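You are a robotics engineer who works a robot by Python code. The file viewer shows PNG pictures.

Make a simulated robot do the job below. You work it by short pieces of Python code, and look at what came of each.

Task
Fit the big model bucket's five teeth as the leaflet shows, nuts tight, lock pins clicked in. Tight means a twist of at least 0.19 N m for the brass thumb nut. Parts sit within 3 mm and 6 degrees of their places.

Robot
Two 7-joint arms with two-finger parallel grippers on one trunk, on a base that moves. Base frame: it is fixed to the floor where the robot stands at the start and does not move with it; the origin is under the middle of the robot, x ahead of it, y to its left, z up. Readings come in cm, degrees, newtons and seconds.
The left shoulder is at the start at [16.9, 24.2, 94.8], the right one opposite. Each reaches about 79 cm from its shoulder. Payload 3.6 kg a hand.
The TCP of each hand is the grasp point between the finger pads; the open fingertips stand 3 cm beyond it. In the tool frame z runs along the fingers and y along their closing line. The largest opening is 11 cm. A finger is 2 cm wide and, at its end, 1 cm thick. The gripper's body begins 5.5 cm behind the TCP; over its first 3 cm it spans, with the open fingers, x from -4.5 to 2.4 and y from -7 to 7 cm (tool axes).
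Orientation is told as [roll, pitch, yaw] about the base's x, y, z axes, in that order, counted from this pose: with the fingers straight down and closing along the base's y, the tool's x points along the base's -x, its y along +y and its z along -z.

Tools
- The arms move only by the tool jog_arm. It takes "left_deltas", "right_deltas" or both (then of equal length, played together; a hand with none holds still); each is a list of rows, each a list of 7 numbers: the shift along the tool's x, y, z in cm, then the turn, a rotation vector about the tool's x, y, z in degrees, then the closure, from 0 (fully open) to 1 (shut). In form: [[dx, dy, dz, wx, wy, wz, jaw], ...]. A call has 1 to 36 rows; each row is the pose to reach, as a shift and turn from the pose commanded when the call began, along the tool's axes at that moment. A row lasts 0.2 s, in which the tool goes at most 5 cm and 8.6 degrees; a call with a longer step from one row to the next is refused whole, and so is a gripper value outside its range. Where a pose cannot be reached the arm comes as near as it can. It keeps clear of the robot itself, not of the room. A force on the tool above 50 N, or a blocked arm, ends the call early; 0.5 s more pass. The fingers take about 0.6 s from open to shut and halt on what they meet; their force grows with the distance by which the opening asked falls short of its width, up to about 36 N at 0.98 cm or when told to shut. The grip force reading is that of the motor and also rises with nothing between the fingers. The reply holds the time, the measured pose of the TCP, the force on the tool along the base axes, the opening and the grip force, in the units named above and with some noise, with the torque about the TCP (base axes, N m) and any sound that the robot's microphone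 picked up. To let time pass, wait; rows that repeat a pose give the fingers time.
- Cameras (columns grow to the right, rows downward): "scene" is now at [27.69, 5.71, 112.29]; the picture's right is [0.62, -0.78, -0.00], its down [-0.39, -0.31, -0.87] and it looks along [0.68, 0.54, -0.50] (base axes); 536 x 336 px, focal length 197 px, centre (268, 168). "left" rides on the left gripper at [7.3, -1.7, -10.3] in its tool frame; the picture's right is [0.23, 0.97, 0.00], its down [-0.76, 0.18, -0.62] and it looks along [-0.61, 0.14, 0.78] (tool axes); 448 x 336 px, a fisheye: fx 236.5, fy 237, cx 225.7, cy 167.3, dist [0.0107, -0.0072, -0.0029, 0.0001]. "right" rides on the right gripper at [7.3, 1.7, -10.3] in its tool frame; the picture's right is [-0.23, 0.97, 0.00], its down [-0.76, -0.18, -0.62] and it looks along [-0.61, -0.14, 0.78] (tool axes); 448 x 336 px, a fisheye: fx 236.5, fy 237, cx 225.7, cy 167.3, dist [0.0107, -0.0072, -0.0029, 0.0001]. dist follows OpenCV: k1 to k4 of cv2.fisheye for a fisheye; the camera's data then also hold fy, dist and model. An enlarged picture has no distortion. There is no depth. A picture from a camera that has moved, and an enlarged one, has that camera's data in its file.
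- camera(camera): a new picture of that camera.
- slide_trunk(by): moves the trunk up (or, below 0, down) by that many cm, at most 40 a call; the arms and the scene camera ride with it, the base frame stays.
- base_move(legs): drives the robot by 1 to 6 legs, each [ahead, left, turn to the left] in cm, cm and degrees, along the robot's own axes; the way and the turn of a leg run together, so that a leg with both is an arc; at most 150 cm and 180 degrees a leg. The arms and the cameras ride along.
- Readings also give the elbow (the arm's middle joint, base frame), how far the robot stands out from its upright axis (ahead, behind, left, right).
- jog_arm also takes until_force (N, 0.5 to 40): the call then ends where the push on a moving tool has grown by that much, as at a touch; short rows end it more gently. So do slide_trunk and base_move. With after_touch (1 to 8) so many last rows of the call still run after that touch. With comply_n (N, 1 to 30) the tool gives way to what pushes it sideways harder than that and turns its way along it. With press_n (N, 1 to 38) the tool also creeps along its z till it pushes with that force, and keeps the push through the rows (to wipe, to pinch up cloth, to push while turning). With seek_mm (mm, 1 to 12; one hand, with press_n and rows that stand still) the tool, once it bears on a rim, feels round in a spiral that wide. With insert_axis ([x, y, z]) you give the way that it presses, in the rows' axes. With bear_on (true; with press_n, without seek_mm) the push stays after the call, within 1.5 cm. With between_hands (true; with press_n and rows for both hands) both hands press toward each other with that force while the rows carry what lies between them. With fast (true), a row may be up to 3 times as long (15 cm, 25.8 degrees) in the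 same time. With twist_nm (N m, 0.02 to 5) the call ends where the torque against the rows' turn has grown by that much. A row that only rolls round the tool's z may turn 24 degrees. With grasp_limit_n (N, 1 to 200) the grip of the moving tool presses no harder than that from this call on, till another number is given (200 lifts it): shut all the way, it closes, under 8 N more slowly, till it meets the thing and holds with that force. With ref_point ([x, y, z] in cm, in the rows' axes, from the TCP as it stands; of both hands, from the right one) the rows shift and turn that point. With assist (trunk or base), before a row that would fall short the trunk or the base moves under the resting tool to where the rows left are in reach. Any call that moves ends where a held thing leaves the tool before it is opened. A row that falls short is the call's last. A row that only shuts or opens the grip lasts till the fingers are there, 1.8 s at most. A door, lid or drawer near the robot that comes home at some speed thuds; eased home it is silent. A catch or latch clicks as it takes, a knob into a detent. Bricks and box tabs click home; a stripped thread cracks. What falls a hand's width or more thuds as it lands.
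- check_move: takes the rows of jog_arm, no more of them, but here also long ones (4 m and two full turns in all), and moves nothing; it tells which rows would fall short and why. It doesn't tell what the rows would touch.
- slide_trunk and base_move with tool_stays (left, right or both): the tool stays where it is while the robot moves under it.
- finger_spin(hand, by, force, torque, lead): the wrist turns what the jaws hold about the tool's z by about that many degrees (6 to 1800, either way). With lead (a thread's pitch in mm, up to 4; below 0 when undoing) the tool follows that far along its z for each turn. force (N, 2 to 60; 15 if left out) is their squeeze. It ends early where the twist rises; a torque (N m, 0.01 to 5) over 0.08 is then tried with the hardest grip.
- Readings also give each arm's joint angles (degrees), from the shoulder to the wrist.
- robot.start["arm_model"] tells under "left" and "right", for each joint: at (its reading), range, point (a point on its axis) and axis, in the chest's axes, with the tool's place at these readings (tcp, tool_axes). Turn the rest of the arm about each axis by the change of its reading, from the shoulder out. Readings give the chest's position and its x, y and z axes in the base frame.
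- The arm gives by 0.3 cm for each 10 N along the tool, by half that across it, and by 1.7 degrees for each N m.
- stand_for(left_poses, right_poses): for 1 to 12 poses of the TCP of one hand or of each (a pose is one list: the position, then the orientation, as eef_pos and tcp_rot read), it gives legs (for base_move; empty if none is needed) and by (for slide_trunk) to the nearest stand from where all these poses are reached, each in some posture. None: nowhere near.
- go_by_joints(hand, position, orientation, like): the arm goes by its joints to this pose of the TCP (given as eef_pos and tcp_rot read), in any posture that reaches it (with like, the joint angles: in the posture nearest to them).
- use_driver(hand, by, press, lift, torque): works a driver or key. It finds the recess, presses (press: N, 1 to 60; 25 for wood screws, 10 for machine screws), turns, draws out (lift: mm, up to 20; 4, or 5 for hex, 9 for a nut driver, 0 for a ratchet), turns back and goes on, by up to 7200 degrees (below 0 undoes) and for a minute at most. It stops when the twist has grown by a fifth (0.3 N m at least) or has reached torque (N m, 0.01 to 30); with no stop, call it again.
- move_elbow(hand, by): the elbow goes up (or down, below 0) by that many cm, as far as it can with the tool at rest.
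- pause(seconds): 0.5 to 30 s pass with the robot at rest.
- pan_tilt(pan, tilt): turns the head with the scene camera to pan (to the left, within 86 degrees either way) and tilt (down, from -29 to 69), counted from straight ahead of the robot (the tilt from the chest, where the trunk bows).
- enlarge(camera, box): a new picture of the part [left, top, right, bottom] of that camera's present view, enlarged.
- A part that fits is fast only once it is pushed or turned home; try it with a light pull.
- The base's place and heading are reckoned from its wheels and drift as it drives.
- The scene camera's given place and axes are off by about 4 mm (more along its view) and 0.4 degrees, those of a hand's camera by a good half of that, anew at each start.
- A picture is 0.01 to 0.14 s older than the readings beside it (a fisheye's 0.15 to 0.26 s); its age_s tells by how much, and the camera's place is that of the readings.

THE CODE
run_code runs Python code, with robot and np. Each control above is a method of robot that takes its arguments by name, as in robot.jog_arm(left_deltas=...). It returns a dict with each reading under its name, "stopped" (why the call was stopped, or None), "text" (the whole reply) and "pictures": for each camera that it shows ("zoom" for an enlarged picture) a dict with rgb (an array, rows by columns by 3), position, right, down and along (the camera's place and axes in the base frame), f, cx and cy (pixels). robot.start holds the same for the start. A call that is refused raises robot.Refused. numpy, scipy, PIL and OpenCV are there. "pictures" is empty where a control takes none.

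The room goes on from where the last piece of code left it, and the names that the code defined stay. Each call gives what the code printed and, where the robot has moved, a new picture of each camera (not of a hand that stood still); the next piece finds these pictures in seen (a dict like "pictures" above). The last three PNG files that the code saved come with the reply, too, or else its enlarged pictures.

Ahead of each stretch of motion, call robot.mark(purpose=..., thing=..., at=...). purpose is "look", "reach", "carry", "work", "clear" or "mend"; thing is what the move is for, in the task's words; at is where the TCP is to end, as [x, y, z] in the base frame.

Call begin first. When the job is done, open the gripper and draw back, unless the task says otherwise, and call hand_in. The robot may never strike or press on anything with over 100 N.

Request:
begin()

```text
The code runs in /workdir/runs/start0.
t: 0.0
left_eef_pos: [40.14, 53.87, 116.69]
left_tcp_rot: [0.0, 0.1, 10.4]
left_wrist_force: [-0.1, 0.2, 0.0]
left_ft_torque: [0.04, 0.0, 0.02]
left_opening: 11.0
left_gripper_force: 0.0
left_joint angles: [169.6, 5.6, 79.1, 56.9, -32.6, 163.6, 35.5]
left_elbow: [34.47, 30.18, 120.4]
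right_eef_pos: [36.23, -24.11, 107.2]
right_tcp_rot: [0.0, 0.0, 0.0]
right_wrist_force: [1.2, -0.3, 0.3]
right_ft_torque: [0.0, 0.03, -0.01]
right_opening: 11.0
right_gripper_force: 0.1
right_joint angles: [166.3, 54.4, -81.3, 115.8, -105.9, 159.6, -172.3]
right_elbow: [29.17, -48.0, 111.22]
trunk travel left (down, up): [-6.9, 69.4]
robot x, y, heading: [-0.02, 0.37, -0.1]
stands out: [45.5, 32.6, 61.0, 54.6]
chest position: [15.21, 0.0, 95.61]
chest axes: [[0.9071, 0.0, -0.4209], [0.0, 1.0, 0.0], [0.4209, 0.0, 0.9071]]
head pan, tilt: [38.6, 29.8]
at 0 s; pictures: scene, right, left
```

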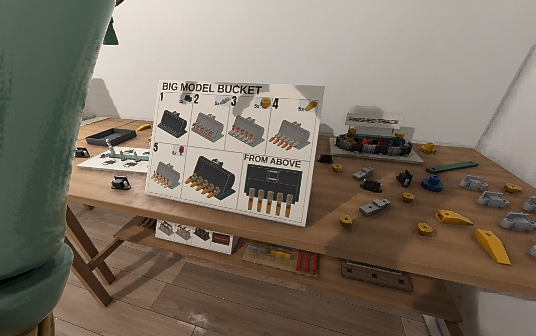

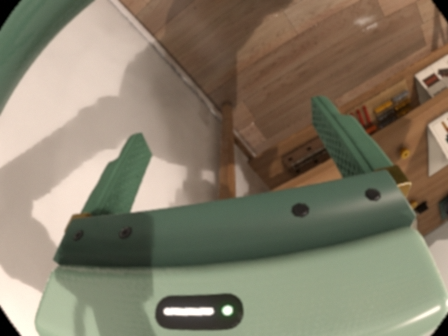

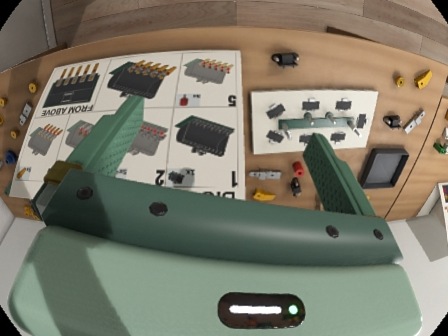

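```python
import os
print(os.getcwd(), os.listdir('.'))
print({k:(v if k not in('pictures','text') else None) for k,v in robot.start.items()})
for k,p in robot.start['pictures'].items(): print(k,{a:b for a,b in p.items() if a!='rgb'})
r=robot.enlarge(camera='scene',box=[140,70,330,230])
print({a:b for a,b in r['pictures']['zoom'].items() if a!='rgb'}, r['pictures']['zoom']['rgb'].shape)
```

```text
/workdir/runs/start0 ['now.json', '.link', '.new', '.mark', '.shown', 'printed.txt', 'pics']
{'stopped': None, 'text': None, 't': 0.0, 'left_eef_pos': [40.14, 53.87, 116.69], 'left_tcp_rot': [0.0, 0.1, 10.4], 'left_wrist_force': [-0.1, 0.2, 0.0], 'left_ft_torque': [0.04, 0.0, 0.02], 'left_opening': 11.0, 'left_gripper_force': 0.0, 'left_joint angles': [169.6, 5.6, 79.1, 56.9, -32.6, 163.6, 35.5], 'left_elbow': [34.47, 30.18, 120.4], 'right_eef_pos': [36.23, -24.11, 107.2], 'right_tcp_rot': [0.0, 0.0, 0.0], 'right_wrist_force': [1.2, -0.3, 0.3], 'right_ft_torque': [0.0, 0.03, -0.01], 'right_opening': 11.0, 'right_gripper_force': 0.1, 'right_joint angles': [166.3, 54.4, -81.3, 115.8, -105.9, 159.6, -172.3], 'right_elbow': [29.17, -48.0, 111.22], 'trunk travel left (down, up)': [-6.9, 69.4], 'robot x, y, heading': [-0.02, 0.37, -0.1], 'stands out': [45.5, 32.6, 61.0, 54.6], 'chest position': [15.21, 0.0, 95.61], 'chest axes': [[0.9071, 0.0, -0.4209], [0.0, 1.0, 0.0], [0.4209, 0.0, 0.9071]], 'head pan, tilt': [38.6, 29.8], 'pictures': None, 'arm_model': {'left': {'at': [169.6, 5.61, 79.12, 56.87, -32.61, 163.57, 35.48], 'range': [[-66.0, 170.0], [-23.0, 147.0], [-147.0, 147.0], [2.0, 144.0], [-164.0, 164.0], [-164.0, 164.0], [-172.0, 172.0]], 'point': [[1.92, 17.37, 0.01], [1.92, 24.17, 0.01], [3.6, 25.08, 9.17], [6.92, 30.07, 30.37], [7.01, 36.79, 37.32], [5.6, 53.86, 46.81], [7.92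, 53.86, 41.82]], 'axis': [[0.0, -1.0, 0.0], [-0.9837, 0.0, 0.1799], [-0.179, -0.0978, -0.979], [-0.9627, -0.1879, 0.1948], [0.0722, -0.8719, -0.4844], [-0.5443, -0.7842, 0.2979], [-0.4218, -0.0007, 0.9067]], 'slides': [False, False, False, False, False, False, False], 'tcp': [13.61, 53.87, 29.58], 'tool_axes': [[-0.8919, -0.1794, -0.4151], [-0.1629, 0.9838, -0.0751], [0.4218, 0.0007, -0.9067]]}, 'right': {'at': [166.31, 54.45, -81.33, 115.83, -105.86, 159.56, -172.29], 'range': [[-66.0, 170.0], [-23.0, 147.0], [-147.0, 147.0], [2.0, 144.0], [-164.0, 164.0], [-164.0, 164.0], [-172.0, 172.0]], 'point': [[1.92, -17.37, 0.01], [1.93, -24.17, 0.01], [3.21, -31.79, 5.29], [6.33, -47.88, 20.02], [6.56, -41.25, 27.05], [6.15, -24.18, 36.63], [8.47, -24.17, 31.64]], 'axis': [[0.0, -1.0, 0.0], [0.9717, 0.0, -0.236], [0.1373, -0.8136, 0.565], [-0.9896, -0.0877, 0.1142], [-0.0208, 0.8719, 0.4893], [0.1052, 0.8582, -0.5025], [0.421, 0.0001, -0.9071]], 'slides': [False, False, False, False, False, False, False], 'tcp': [14.15, -24.17, 19.39], 'tool_axes': [[-0.9071, 0.0001, -0.421], [0.0, 1.0, 0.0001], [0.421, 0.0001, -0.9071]]}}}
scene {'position': array([ 27.69,   5.71, 112.29]), 'right': array([ 6.233e-01, -7.820e-01, -4.000e-04]), 'down': array([-0.3892, -0.3098, -0.8675]), 'along': array([ 0.6782,  0.5409, -0.4974]), 'f': 197.4, 'cx': 268.0, 'cy': 168.0, 'age_s': 0.041}
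right {'position': array([ 29.04, -22.53, 117.51]), 'right': array([2.271e-01, 9.738e-01, 9.000e-04]), 'down': array([ 0.7617, -0.1782,  0.623 ]), 'along': array([ 0.6069, -0.1408, -0.7822]), 'f': 236.5, 'cx': 225.7, 'cy': 167.3, 'fy': 237.0, 'dist': array([ 0.0107, -0.0072, -0.0029,  0.0001]), 'model': 'fisheye', 'age_s': 0.162}
left {'position': array([ 33.2 ,  50.79, 126.95]), 'right': array([-3.979e-01,  9.174e-01, -6.000e-04]), 'down': array([0.7168, 0.3114, 0.6239]), 'along': array([ 0.5726,  0.2478, -0.7815]), 'f': 236.5, 'cx': 225.7, 'cy': 167.3, 'fy': 237.0, 'dist': array([ 0.0107, -0.0072, -0.0029,  0.0001]), 'model': 'fisheye', 'age_s': 0.158}
{'position': array([ 27.69,   5.71, 112.29]), 'right': array([ 6.233e-01, -7.820e-01, -4.000e-04]), 'down': array([-0.3892, -0.3098, -0.8675]), 'along': array([ 0.6782,  0.5409, -0.4974]), 'f': 414.5, 'cx': 337.3, 'cy': 205.8, 'age_s': 0.041} (336, 536, 3)
at 0 s; pictures: 002_zoom.png
```

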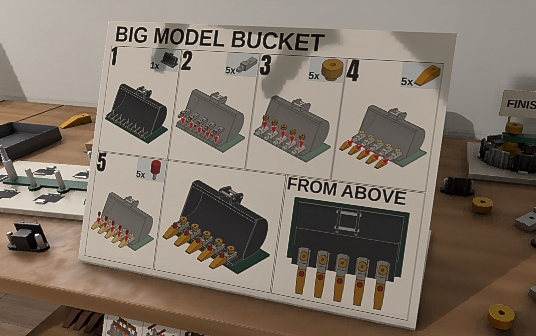

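```python
from PIL import Image
import cv2
def zoom(cam,box,name=None,scale=2):
    r=robot.enlarge(camera=cam,box=[int(b) for b in box])
    p=r['pictures']['zoom']
    if name:
        im=Image.fromarray(p['rgb']); im=im.resize((int(im.width*scale),int(im.height*scale)),Image.LANCZOS); im.save(name)
    return p
def multi(cam,boxes,name,scale=1.5,ncol=2):
    ims=[zoom(cam,b)['rgb'] for b in boxes]
    h=max(i.shape[0] for i in ims); w=max(i.shape[1] for i in ims)
    nr=(len(ims)+ncol-1)//ncol
    out=np.zeros((h*nr,w*ncol,3),np.uint8)
    for k,i in enumerate(ims): out[(k//ncol)*h:(k//ncol)*h+i.shape[0],(k%ncol)*w:(k%ncol)*w+i.shape[1]]=i
    im=Image.fromarray(out); im.resize((int(im.width*scale),int(im.height*scale)),Image.LANCZOS).save(name)
multi('scene',[[150,90,230,145],[220,95,320,155],[145,140,240,205],[230,150,320,220]],'a.png')
multi('scene',[[310,100,440,180],[400,130,536,215],[320,170,450,250],[420,190,536,270]],'b.png')
multi('scene',[[60,110,160,200],[140,210,330,290]],'c.png')
```

```text
at 0 s; pictures: a.png, b.png, c.png
```

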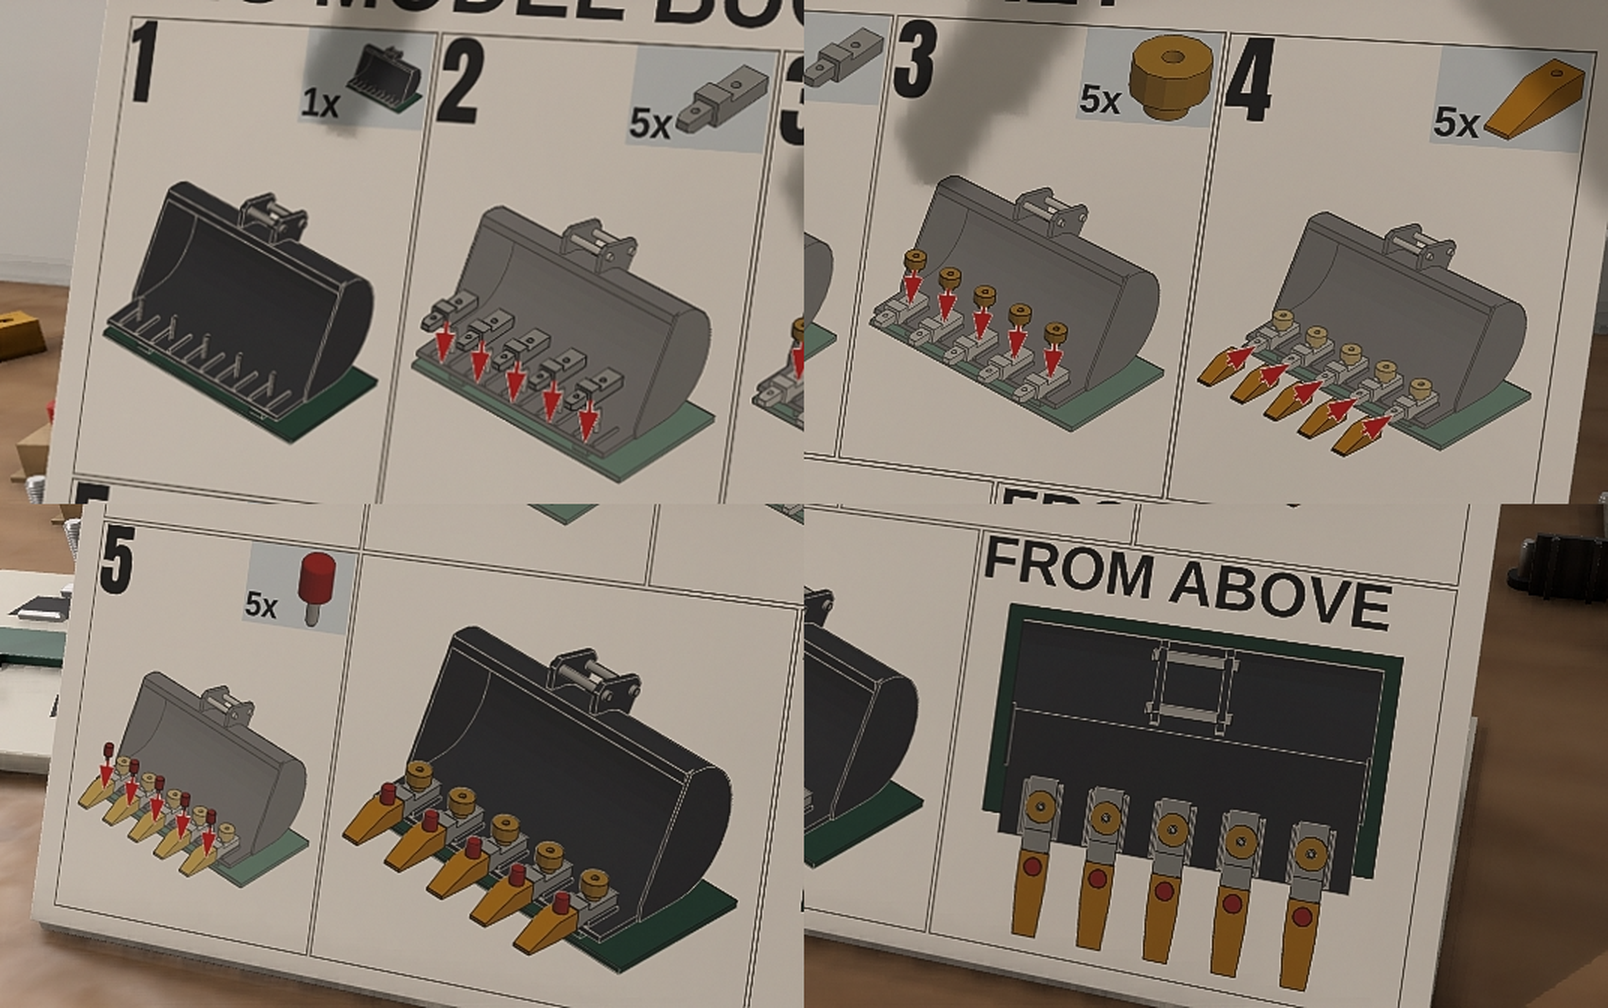

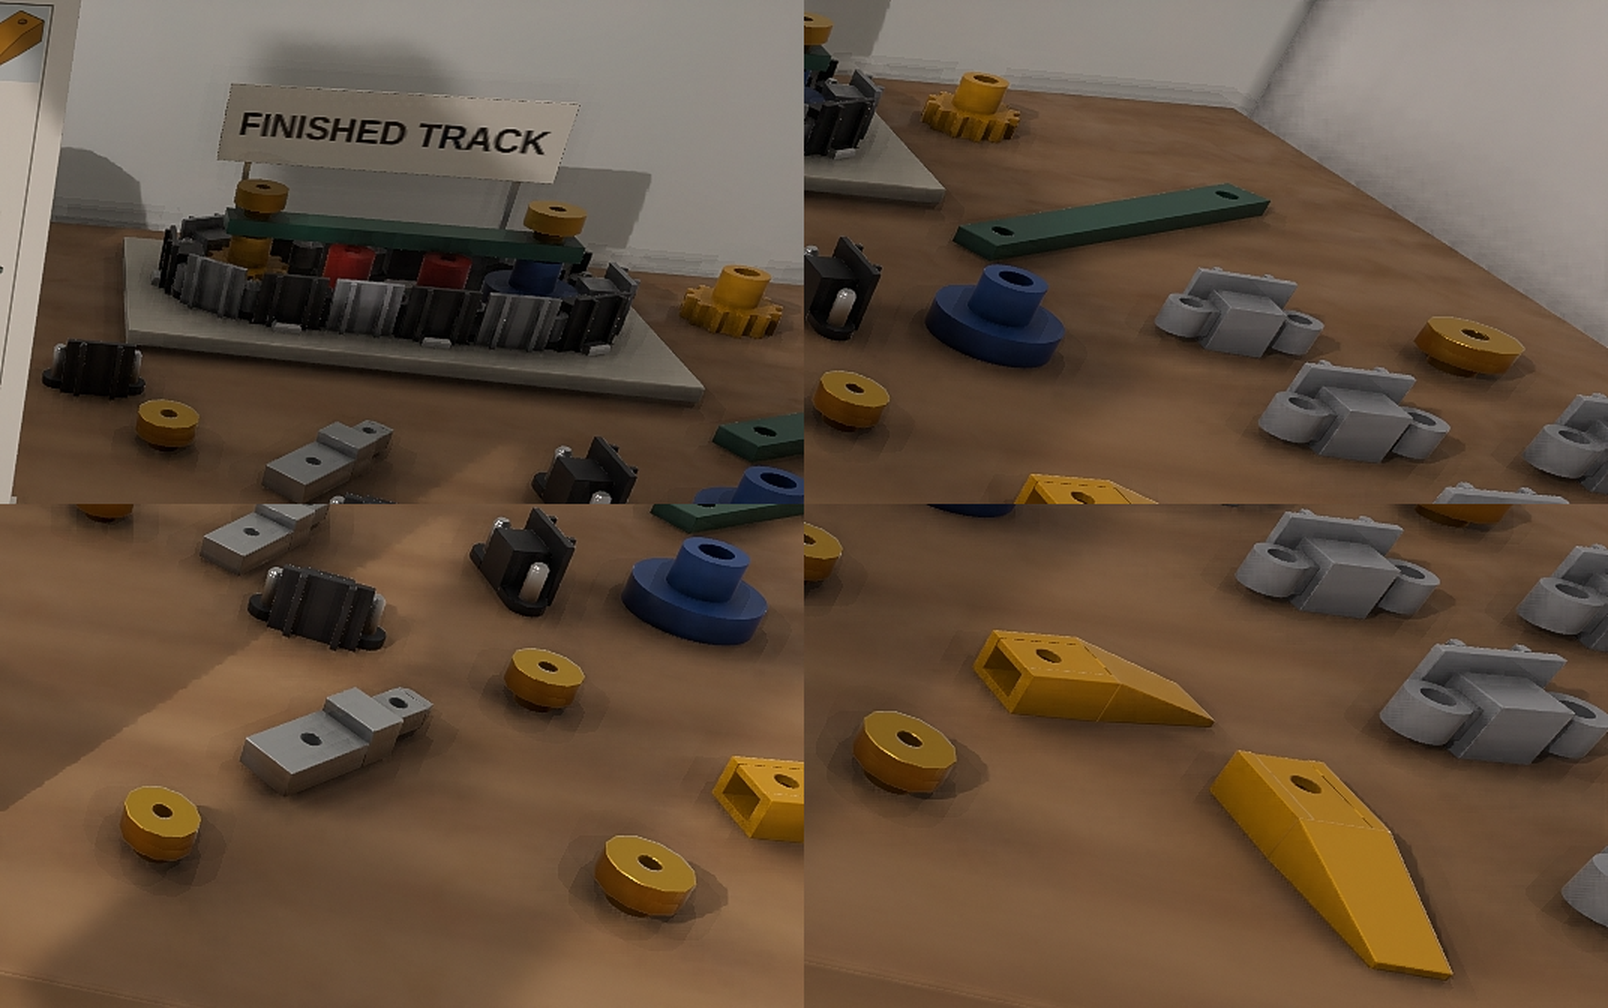

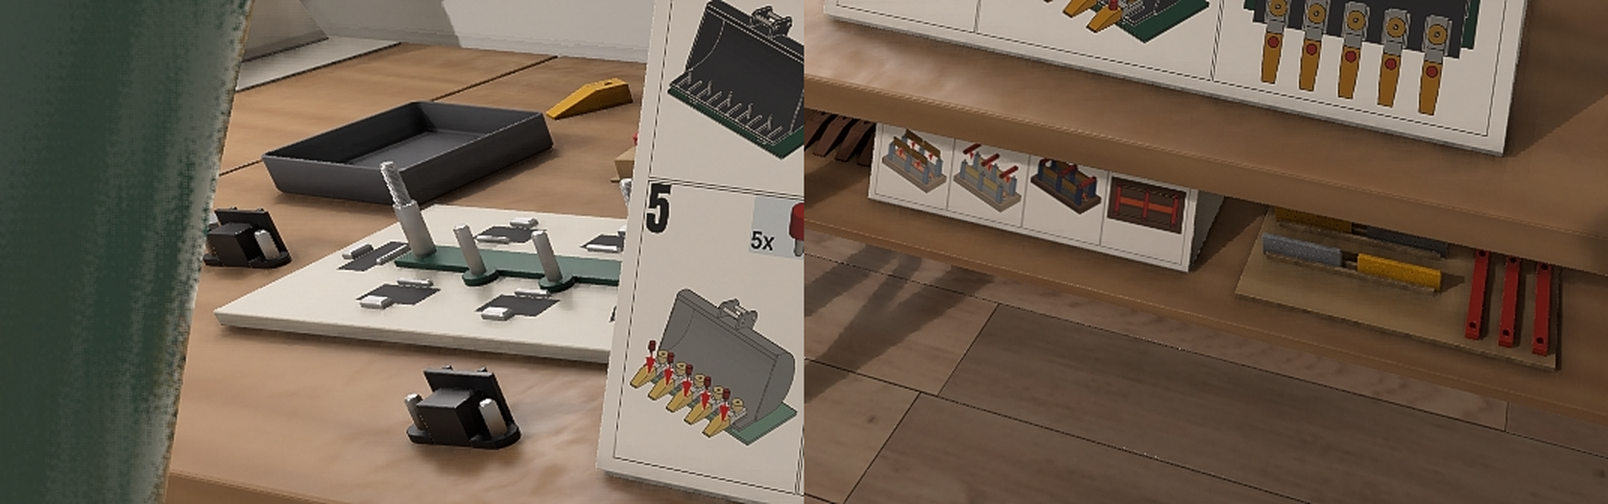

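```python
multi('left',[[240,30,448,186],[240,120,400,240],[350,50,448,150],[350,130,448,230]],'a.png')
multi('right',[[270,60,448,220]],'b.png',ncol=1)
```

```text
at 0 s; pictures: a.png, b.png
```

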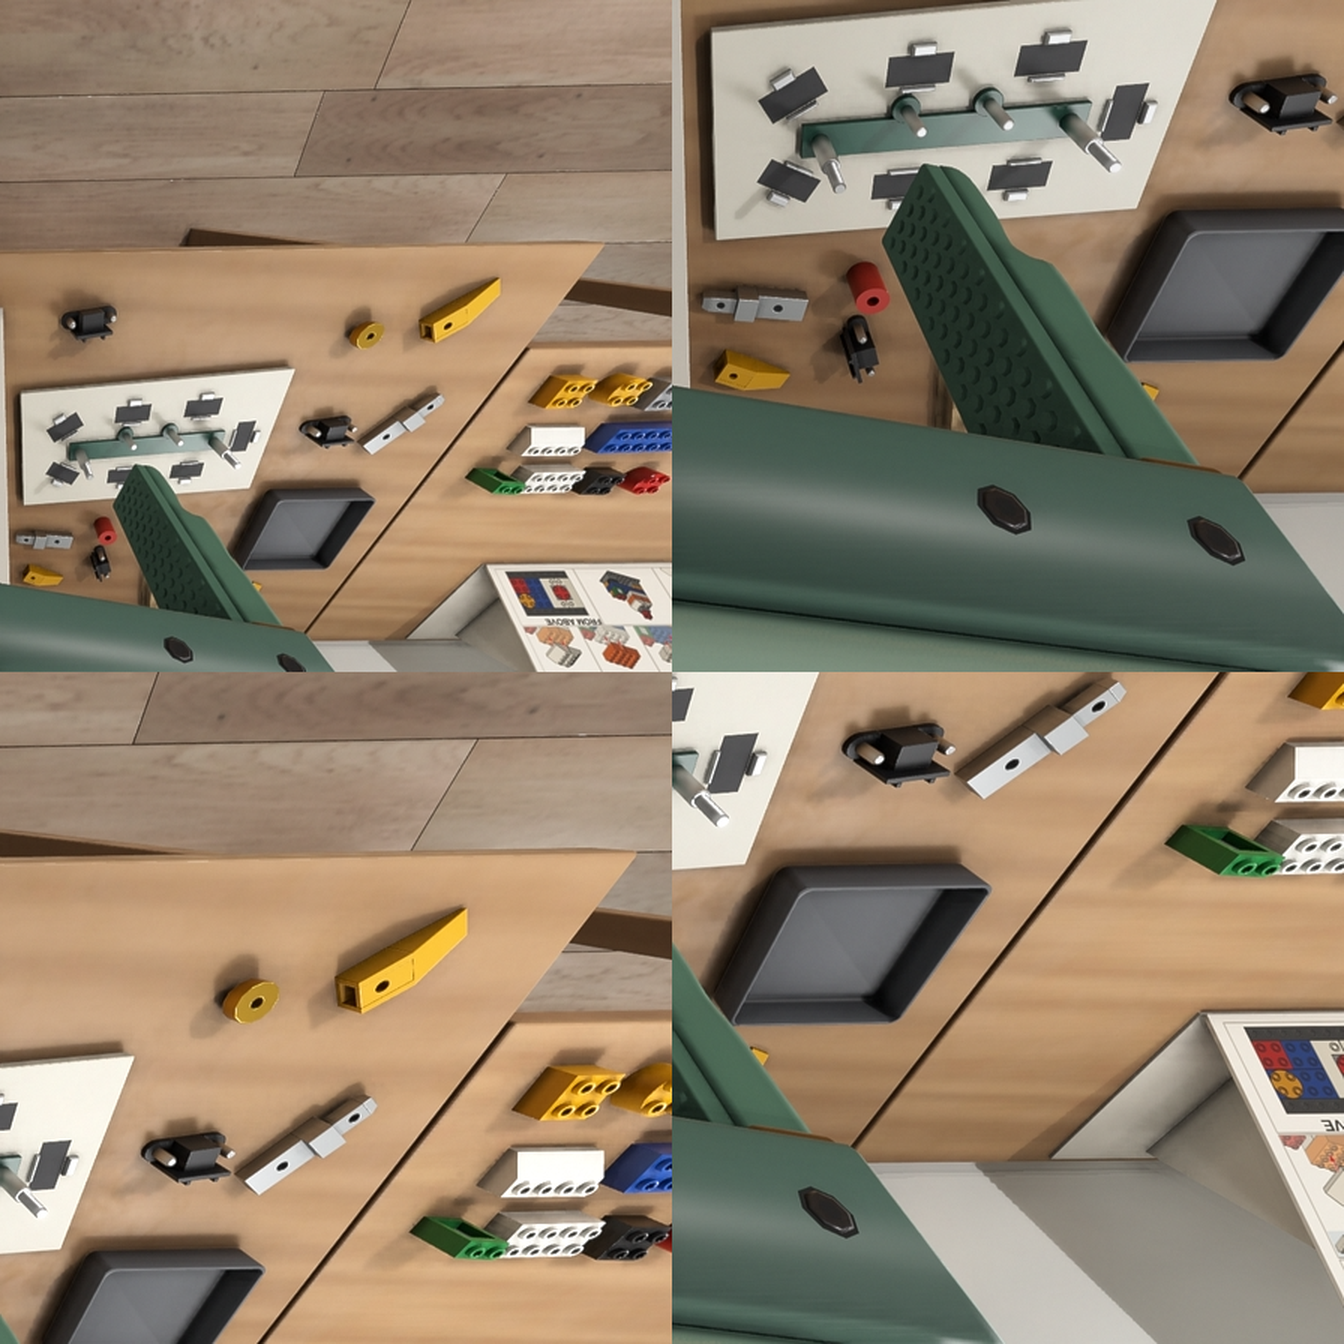

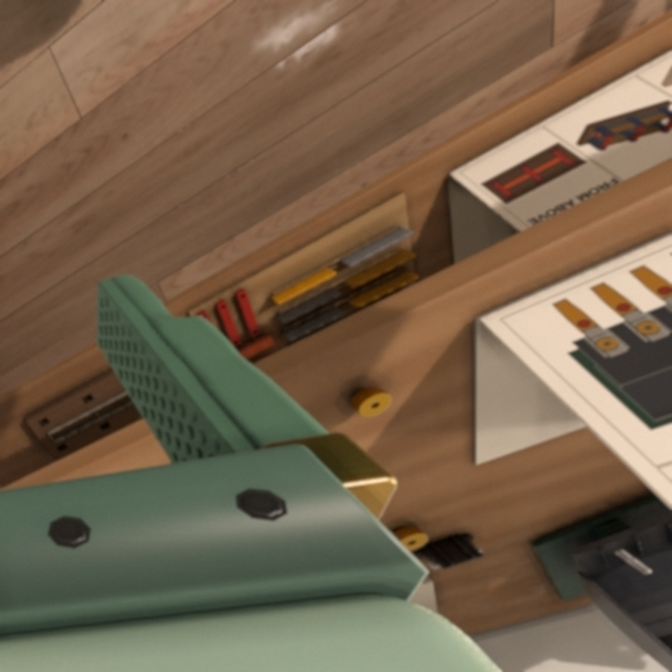

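```python
from scipy.spatial.transform import Rotation as Rot
np.set_printoptions(precision=2,suppress=True,linewidth=160)
def ray(p,u,v):
    x=(u-p['cx'])/p['f']; y=(v-p['cy'])/p.get('fy',p['f'])
    if p.get('model')=='fisheye':
        td=np.hypot(x,y); k=p['dist']; t=td
        for _ in range(20):
            t=td/(1+k[0]*t**2+k[1]*t**4+k[2]*t**6+k[3]*t**8)
        s=np.sin(t)/max(td,1e-9); d=np.array([x*s,y*s,np.cos(t)])
    else: d=np.array([x,y,1.])
    w=d[0]*np.array(p['right'])+d[1]*np.array(p['down'])+d[2]*np.array(p['along'])
    return np.array(p['position'],float),w/np.linalg.norm(w)
def onz(p,u,v,z):
    o,d=ray(p,u,v); return o+d*(z-o[2])/d[2]
def proj(p,X):
    w=np.array(X,float)-p['position']; c=np.array([w@p['right'],w@p['down'],w@p['along']])
    if p.get('model')=='fisheye':
        r=np.hypot(c[0],c[1]); t=np.arctan2(r,c[2]); k=p['dist']
        td=t*(1+k[0]*t**2+k[1]*t**4+k[2]*t**6+k[3]*t**8)
        return np.array([p['cx']+p['f']*td*c[0]/max(r,1e-9),p['cy']+p['fy']*td*c[1]/max(r,1e-9)])
    return np.array([p['cx']+p['f']*c[0]/c[2],p['cy']+p.get('fy',p['f'])*c[1]/c[2]])
def tri(*obs):
    A=np.zeros((3,3));b=np.zeros(3);rs=[]
    for p,u,v in obs:
        o,d=ray(p,u,v);M=np.eye(3)-np.outer(d,d);A+=M;b+=M@o;rs.append((o,M))
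    X=np.linalg.solve(A,b)
    return X,[round(float(np.linalg.norm(M@(X-o))),2) for o,M in rs]
S0=robot.start['pictures']
s,l,rr=S0['scene'],S0['left'],S0['right']
print('link',tri((s,121,183),(l,286,59)))
print('nut',tri((s,346,221),(rr,406,154)))
print('leaflet BL',tri((s,144,193),(l,241,51)))
print('leaflet BR',tri((s,305,227),(rr,428,125)))
```

```text
link (array([37.5 , 65.11, 81.88]), [0.15, 0.15])
nut (array([62.24, 11.98, 81.71]), [0.15, 0.15])
leaflet BL (array([39.89, 56.81, 81.05]), [0.02, 0.02])
leaflet BR (array([56.09, 18.33, 80.69]), [0.04, 0.04])
at 0 s; pictures: none, as the robot has not moved
```

```python
def projN(p,X):
    w=X-p['position']; c=np.stack([w@p['right'],w@p['down'],w@p['along']],-1)
    if p.get('model')=='fisheye':
        r=np.hypot(c[...,0],c[...,1]); t=np.arctan2(r,c[...,2]); k=p['dist']
        td=t*(1+k[0]*t**2+k[1]*t**4+k[2]*t**6+k[3]*t**8)
        u=p['cx']+p['f']*td*c[...,0]/np.maximum(r,1e-9);v=p['cy']+p['fy']*td*c[...,1]/np.maximum(r,1e-9)
    else:
        u=p['cx']+p['f']*c[...,0]/c[...,2];v=p['cy']+p.get('fy',p['f'])*c[...,1]/c[...,2]
        u=np.where(c[...,2]>0,u,-1)
    return u.astype(np.float32),v.astype(np.float32)
def top(p,z,x0,x1,y0,y1,ppc=6,grid=10):
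    xs=np.arange(x1,x0,-1/ppc); ys=np.arange(y1,y0,-1/ppc)
    X=np.stack(list(np.meshgrid(xs,ys,indexing='ij'))+[np.full((len(xs),len(ys)),z)],-1)
    u,v=projN(p,X); im=cv2.remap(p['rgb'],u,v,cv2.INTER_CUBIC)
    if grid:
        for gx in np.arange(np.ceil(x0/grid)*grid,x1,grid):
            r=int((x1-gx)*ppc); cv2.line(im,(0,r),(im.shape[1],r),(0,255,255),1); cv2.putText(im,'%g'%gx,(0,r-2),0,0.4,(255,255,255),1)
        for gy in np.arange(np.ceil(y0/grid)*grid,y1,grid):
            c=int((y1-gy)*ppc); cv2.line(im,(c,0),(c,im.shape[0]),(0,255,255),1); cv2.putText(im,'%g'%gy,(c+2,12),0,0.4,(255,255,255),1)
    return im
Image.fromarray(top(s,80.6,0,140,-40,140)).save('a.png')
Image.fromarray(top(l,80.6,0,140,-40,140)).save('b.png')
Image.fromarray(top(rr,80.6,0,140,-40,140)).save('c.png')
```

```text
at 0 s; pictures: a.png, b.png, c.png
```

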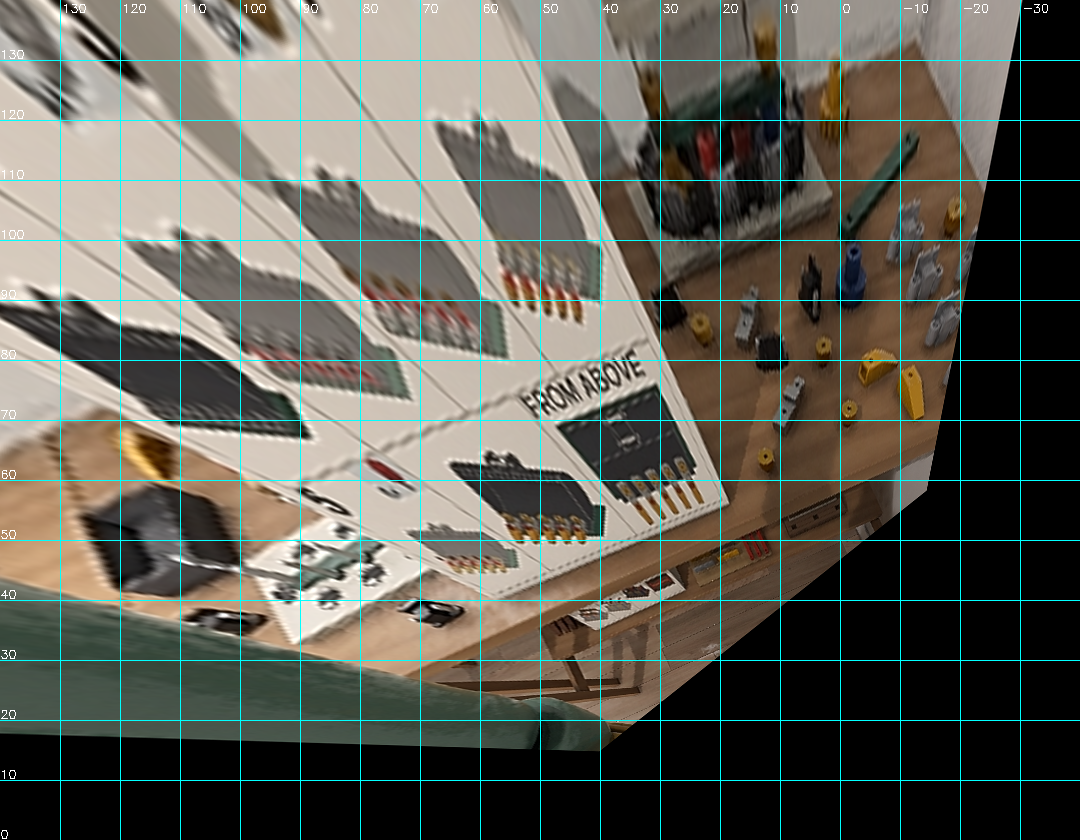

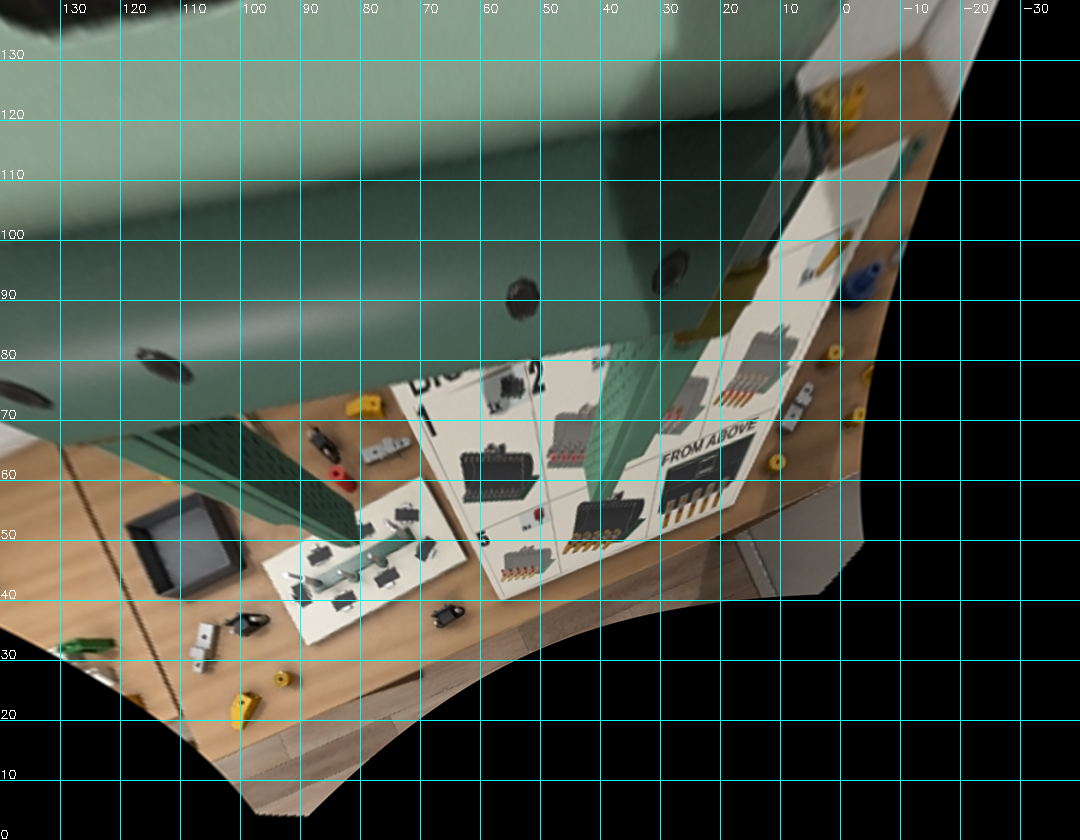

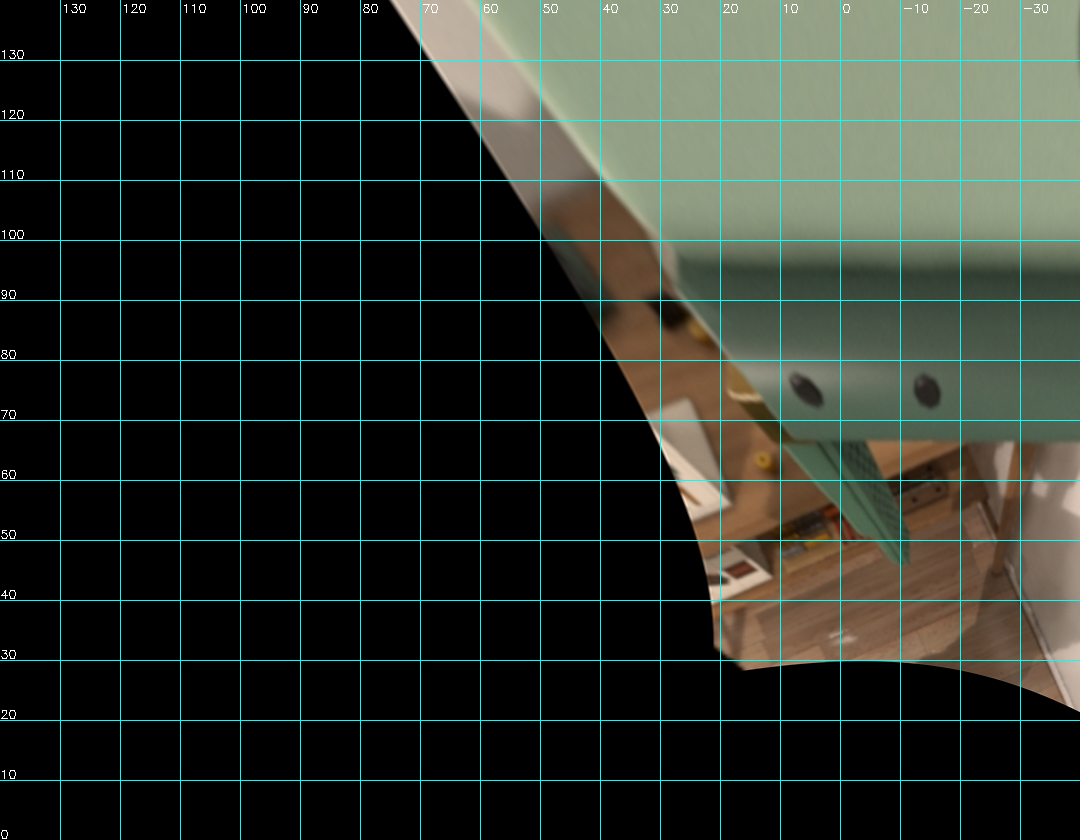

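```python
def show(r):
    print(r['text'])
robot.mark(purpose='look',thing='big model bucket',at=[40,54,150])
r=robot.slide_trunk(by=35); show(r)
r=robot.pan_tilt(pan=30,tilt=48); show(r)
```

```text
t: 4.6
left_eef_pos: [33.49, 53.93, 155.21]
left_tcp_rot: [-0.9, -6.5, 10.5]
left_wrist_force: [-0.1, 0.5, 0.1]
left_ft_torque: [0.01, 0.02, 0.04]
left_opening: 11.0
left_gripper_force: 0.0
left_joint angles: [159.1, 16.3, 114.6, 31.6, -49.7, 163.9, 64.1]
left_elbow: [17.23, 35.69, 156.45]
right_eef_pos: [24.43, -24.02, 147.56]
right_tcp_rot: [0.1, -13.3, -0.2]
right_wrist_force: [1.0, 0.0, -0.6]
right_ft_torque: [-0.02, -0.01, 0.01]
right_opening: 11.0
right_gripper_force: 0.0
right_joint angles: [169.5, 51.5, -102.4, 110.2, -96.2, 143.3, -172.3]
right_elbow: [10.15, -46.67, 151.34]
trunk travel left (down, up): [-41.9, 34.4]
robot x, y, heading: [-0.02, 0.37, -0.1]
stands out: [37.5, 32.6, 61.0, 53.8]
chest position: [2.15, -0.04, 130.45]
chest axes: [[0.998, 0.0, -0.0626], [0.0, 1.0, 0.0], [0.0626, 0.0, 0.998]]
head pan, tilt: [38.6, 29.8]
the left hand was carried 6.6 cm aside
the right hand was carried 11.7 cm aside
t: 5.8
left_eef_pos: [33.44, 53.92, 155.25]
left_tcp_rot: [-1.0, -6.6, 10.5]
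left_wrist_force: [0.1, 0.3, 0.2]
left_ft_torque: [0.0, -0.04, -0.01]
left_opening: 11.0
left_gripper_force: 0.1
left_joint angles: [159.1, 16.3, 114.7, 31.6, -49.8, 163.9, 64.0]
left_elbow: [17.23, 35.69, 156.45]
right_eef_pos: [24.49, -24.11, 147.85]
right_tcp_rot: [0.1, -13.4, -0.2]
right_wrist_force: [0.3, 0.5, -0.2]
right_ft_torque: [-0.02, -0.03, 0.04]
right_opening: 11.0
right_gripper_force: 0.0
right_joint angles: [169.6, 51.6, -102.4, 110.2, -96.3, 143.5, -172.4]
right_elbow: [10.15, -46.67, 151.34]
trunk travel left (down, up): [-41.9, 34.4]
robot x, y, heading: [-0.02, 0.37, -0.1]
stands out: [37.5, 32.6, 61.0, 53.8]
chest position: [2.12, -0.04, 130.46]
chest axes: [[0.9981, 0.0, -0.0624], [0.0, 1.0, 0.0], [0.0624, 0.0, 0.9981]]
head pan, tilt: [30.0, 48.0]
at 6 s; pictures: scene, right, left
```

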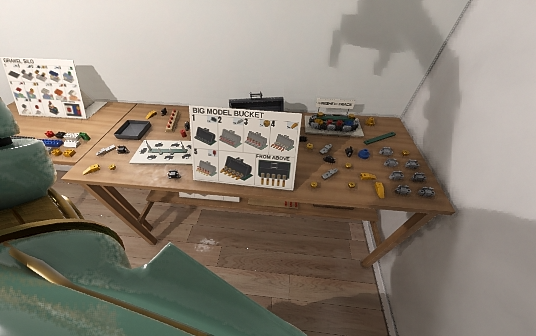

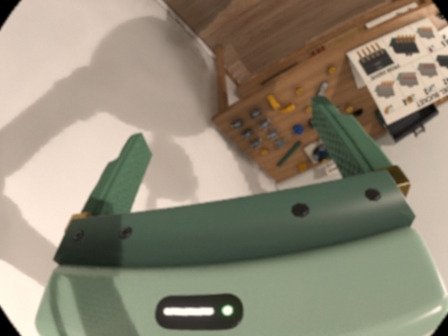

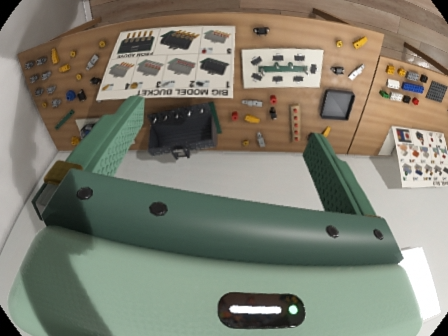

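```python
S1=dict(seen)
L1=[zoom('left',b) for b in ([130,85,230,165],[215,85,315,165],[290,20,390,145],[20,20,140,150])]
def tile(ps,name,scale=1.5,ncol=2):
    ims=[p['rgb'] if isinstance(p,dict) else p for p in ps]
    h=max(i.shape[0] for i in ims); w=max(i.shape[1] for i in ims)
    nr=(len(ims)+ncol-1)//ncol
    out=np.zeros((h*nr,w*ncol,3),np.uint8)
    for k,i in enumerate(ims): out[(k//ncol)*h:(k//ncol)*h+i.shape[0],(k%ncol)*w:(k%ncol)*w+i.shape[1]]=i
    im=Image.fromarray(out); im.resize((int(im.width*scale),int(im.height*scale)),Image.LANCZOS).save(name)
tile(L1,'a.png',1.5)
C1=[zoom('scene',b) for b in ([70,95,210,190],[200,80,310,150],[295,90,455,210],[135,95,205,140])]
tile(C1,'b.png',1.5)
Image.fromarray(top(S1['left'],80.6,0,140,-40,140)).save('c.png')
print([p['rgb'].shape for p in L1+C1])
```

```text
[(448, 448, 3), (448, 448, 3), (448, 448, 3), (448, 448, 3), (336, 536, 3), (336, 536, 3), (336, 536, 3), (336, 536, 3)]
at 6 s; pictures: a.png, b.png, c.png
```

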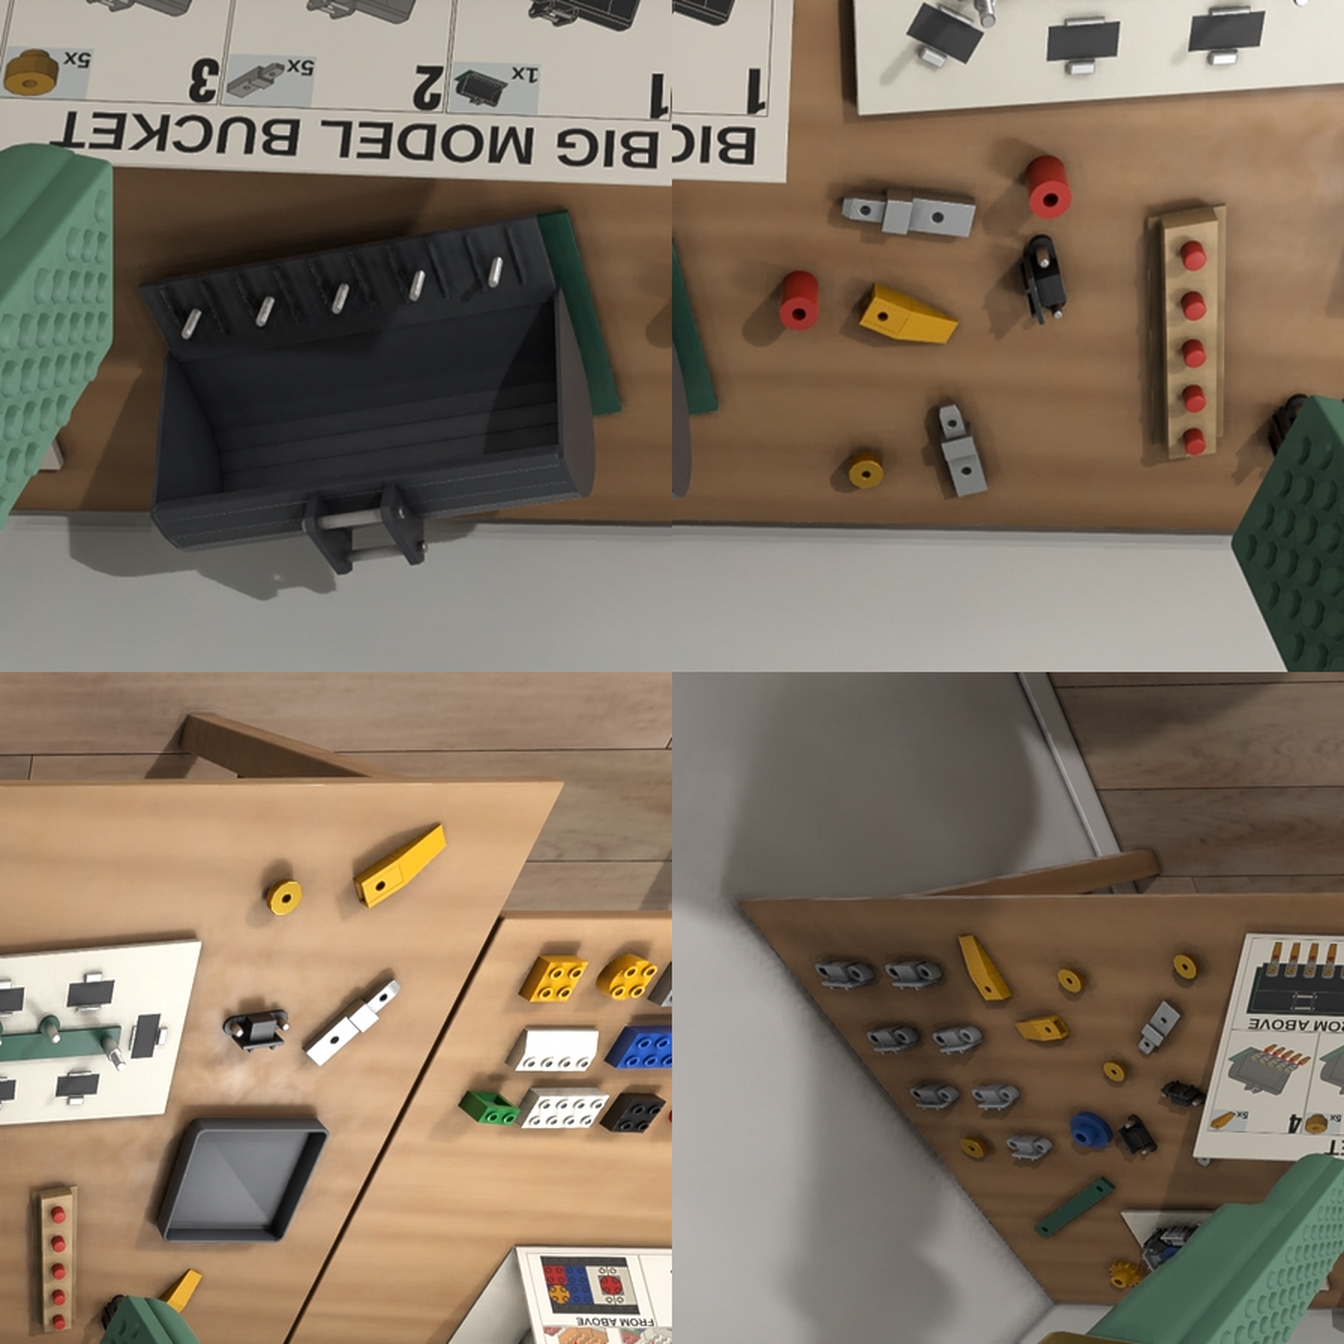

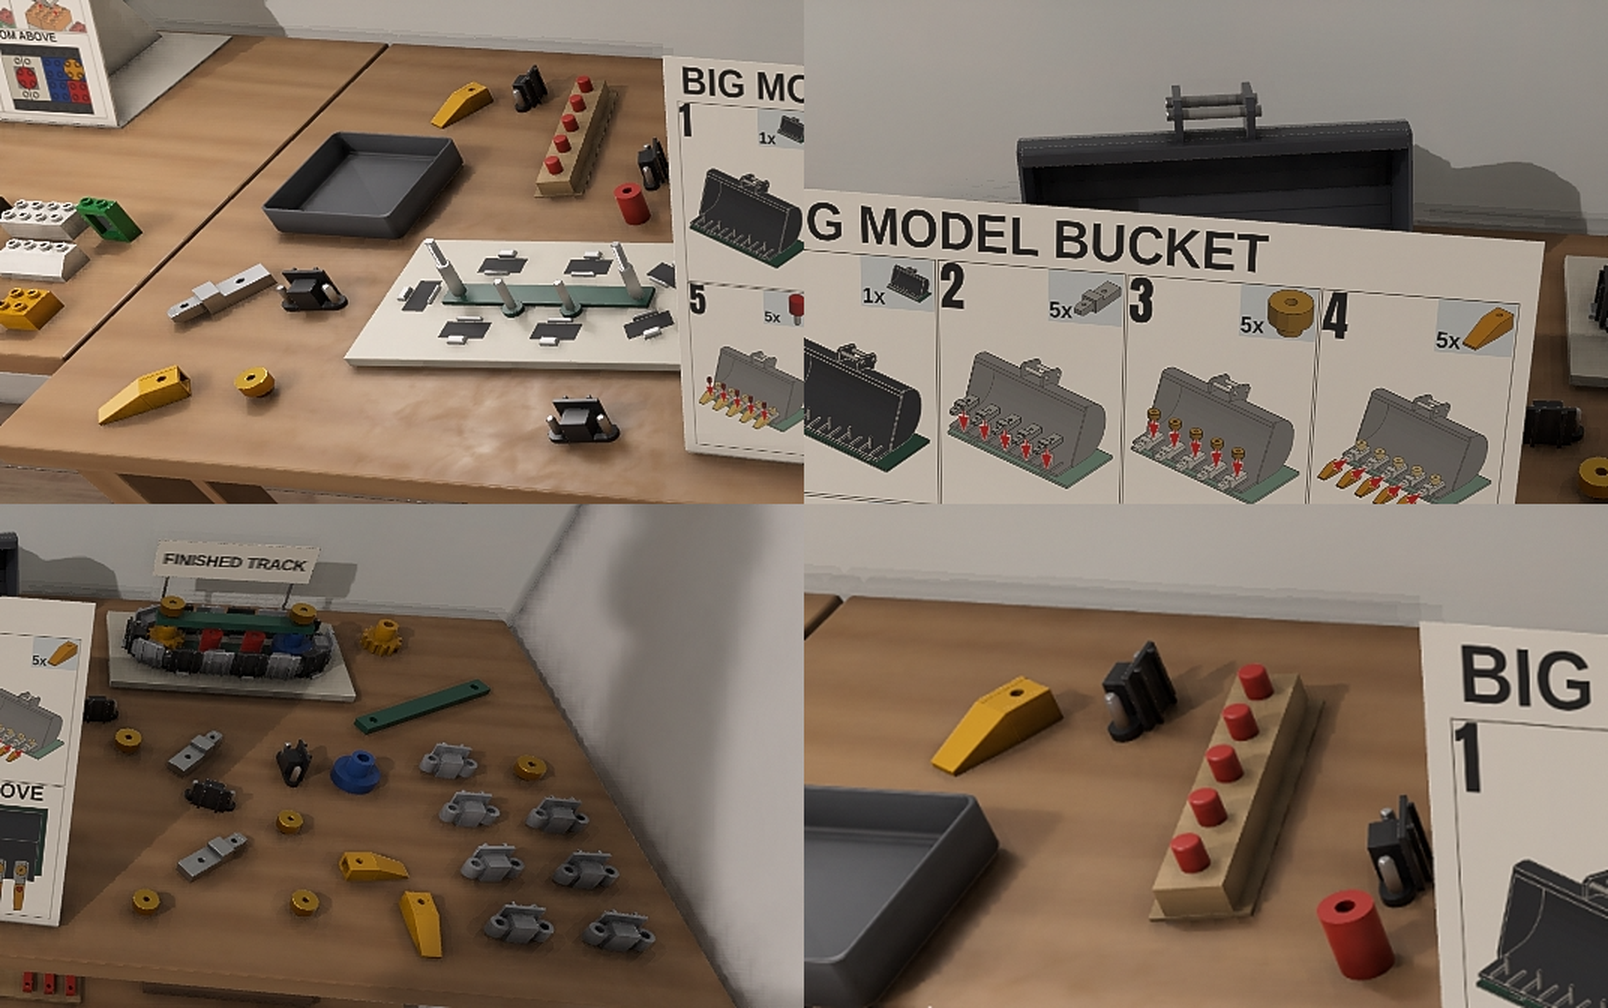

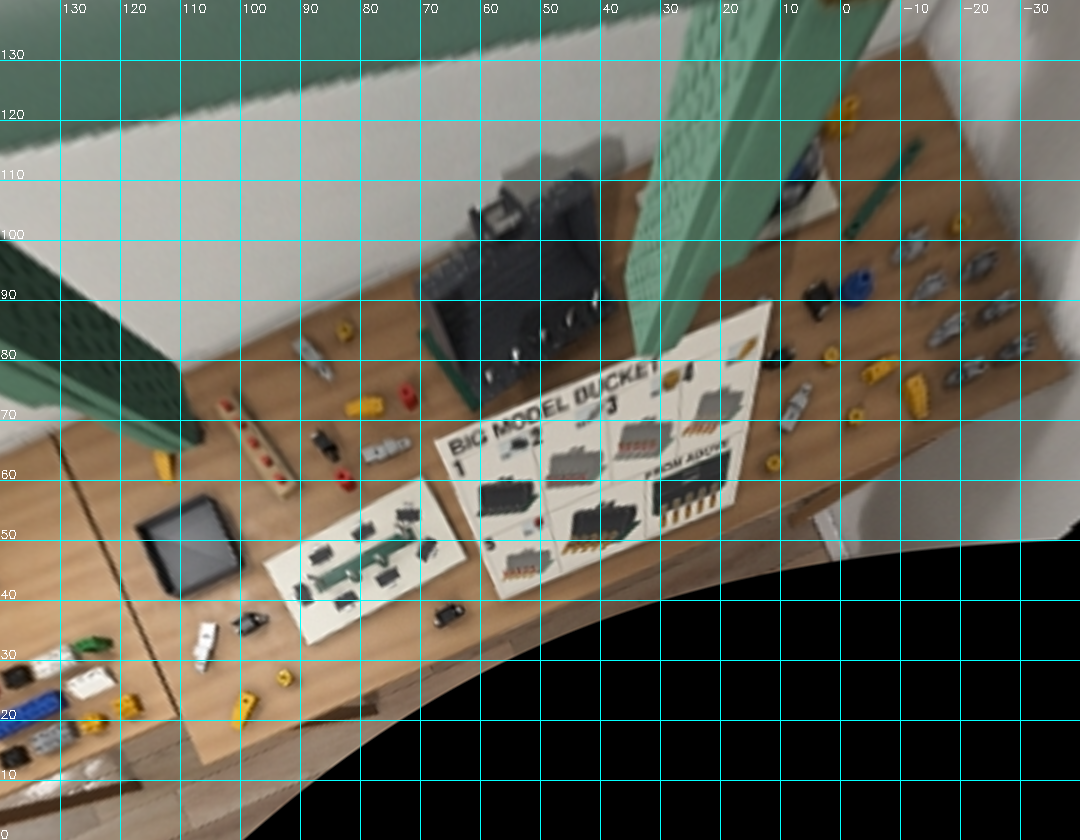

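```python
def gridim(p,step=50,scale=2):
    im=cv2.resize(p['rgb'],None,fx=scale,fy=scale,interpolation=cv2.INTER_CUBIC)
    for x in range(0,p['rgb'].shape[1],step):
        X=int((x+.5)*scale); cv2.line(im,(X,0),(X,8),(0,255,255),1); cv2.putText(im,str(x),(X+2,20),0,0.4,(0,255,255),1)
    for y in range(0,p['rgb'].shape[0],step):
        Y=int((y+.5)*scale); cv2.line(im,(0,Y),(8,Y),(0,255,255),1); cv2.putText(im,str(y),(10,Y+4),0,0.4,(0,255,255),1)
    return im
def bright(p,g=0.6):
    q=dict(p); q['rgb']=(255*(p['rgb']/255.)**g).astype(np.uint8); return q
def save(p,name,scale=2,g=1): Image.fromarray(gridim(bright(p,g),scale=scale)).save(name)
zl=zoom('left',[145,90,225,170]); save(zl,'a.png',g=0.6)
zr=zoom('right',[345,20,448,150]); save(zr,'b.png',g=0.6)
zs=zoom('scene',[180,85,320,195]); save(zs,'c.png',g=0.7)
```

```text
at 6 s; pictures: a.png, b.png, c.png
```

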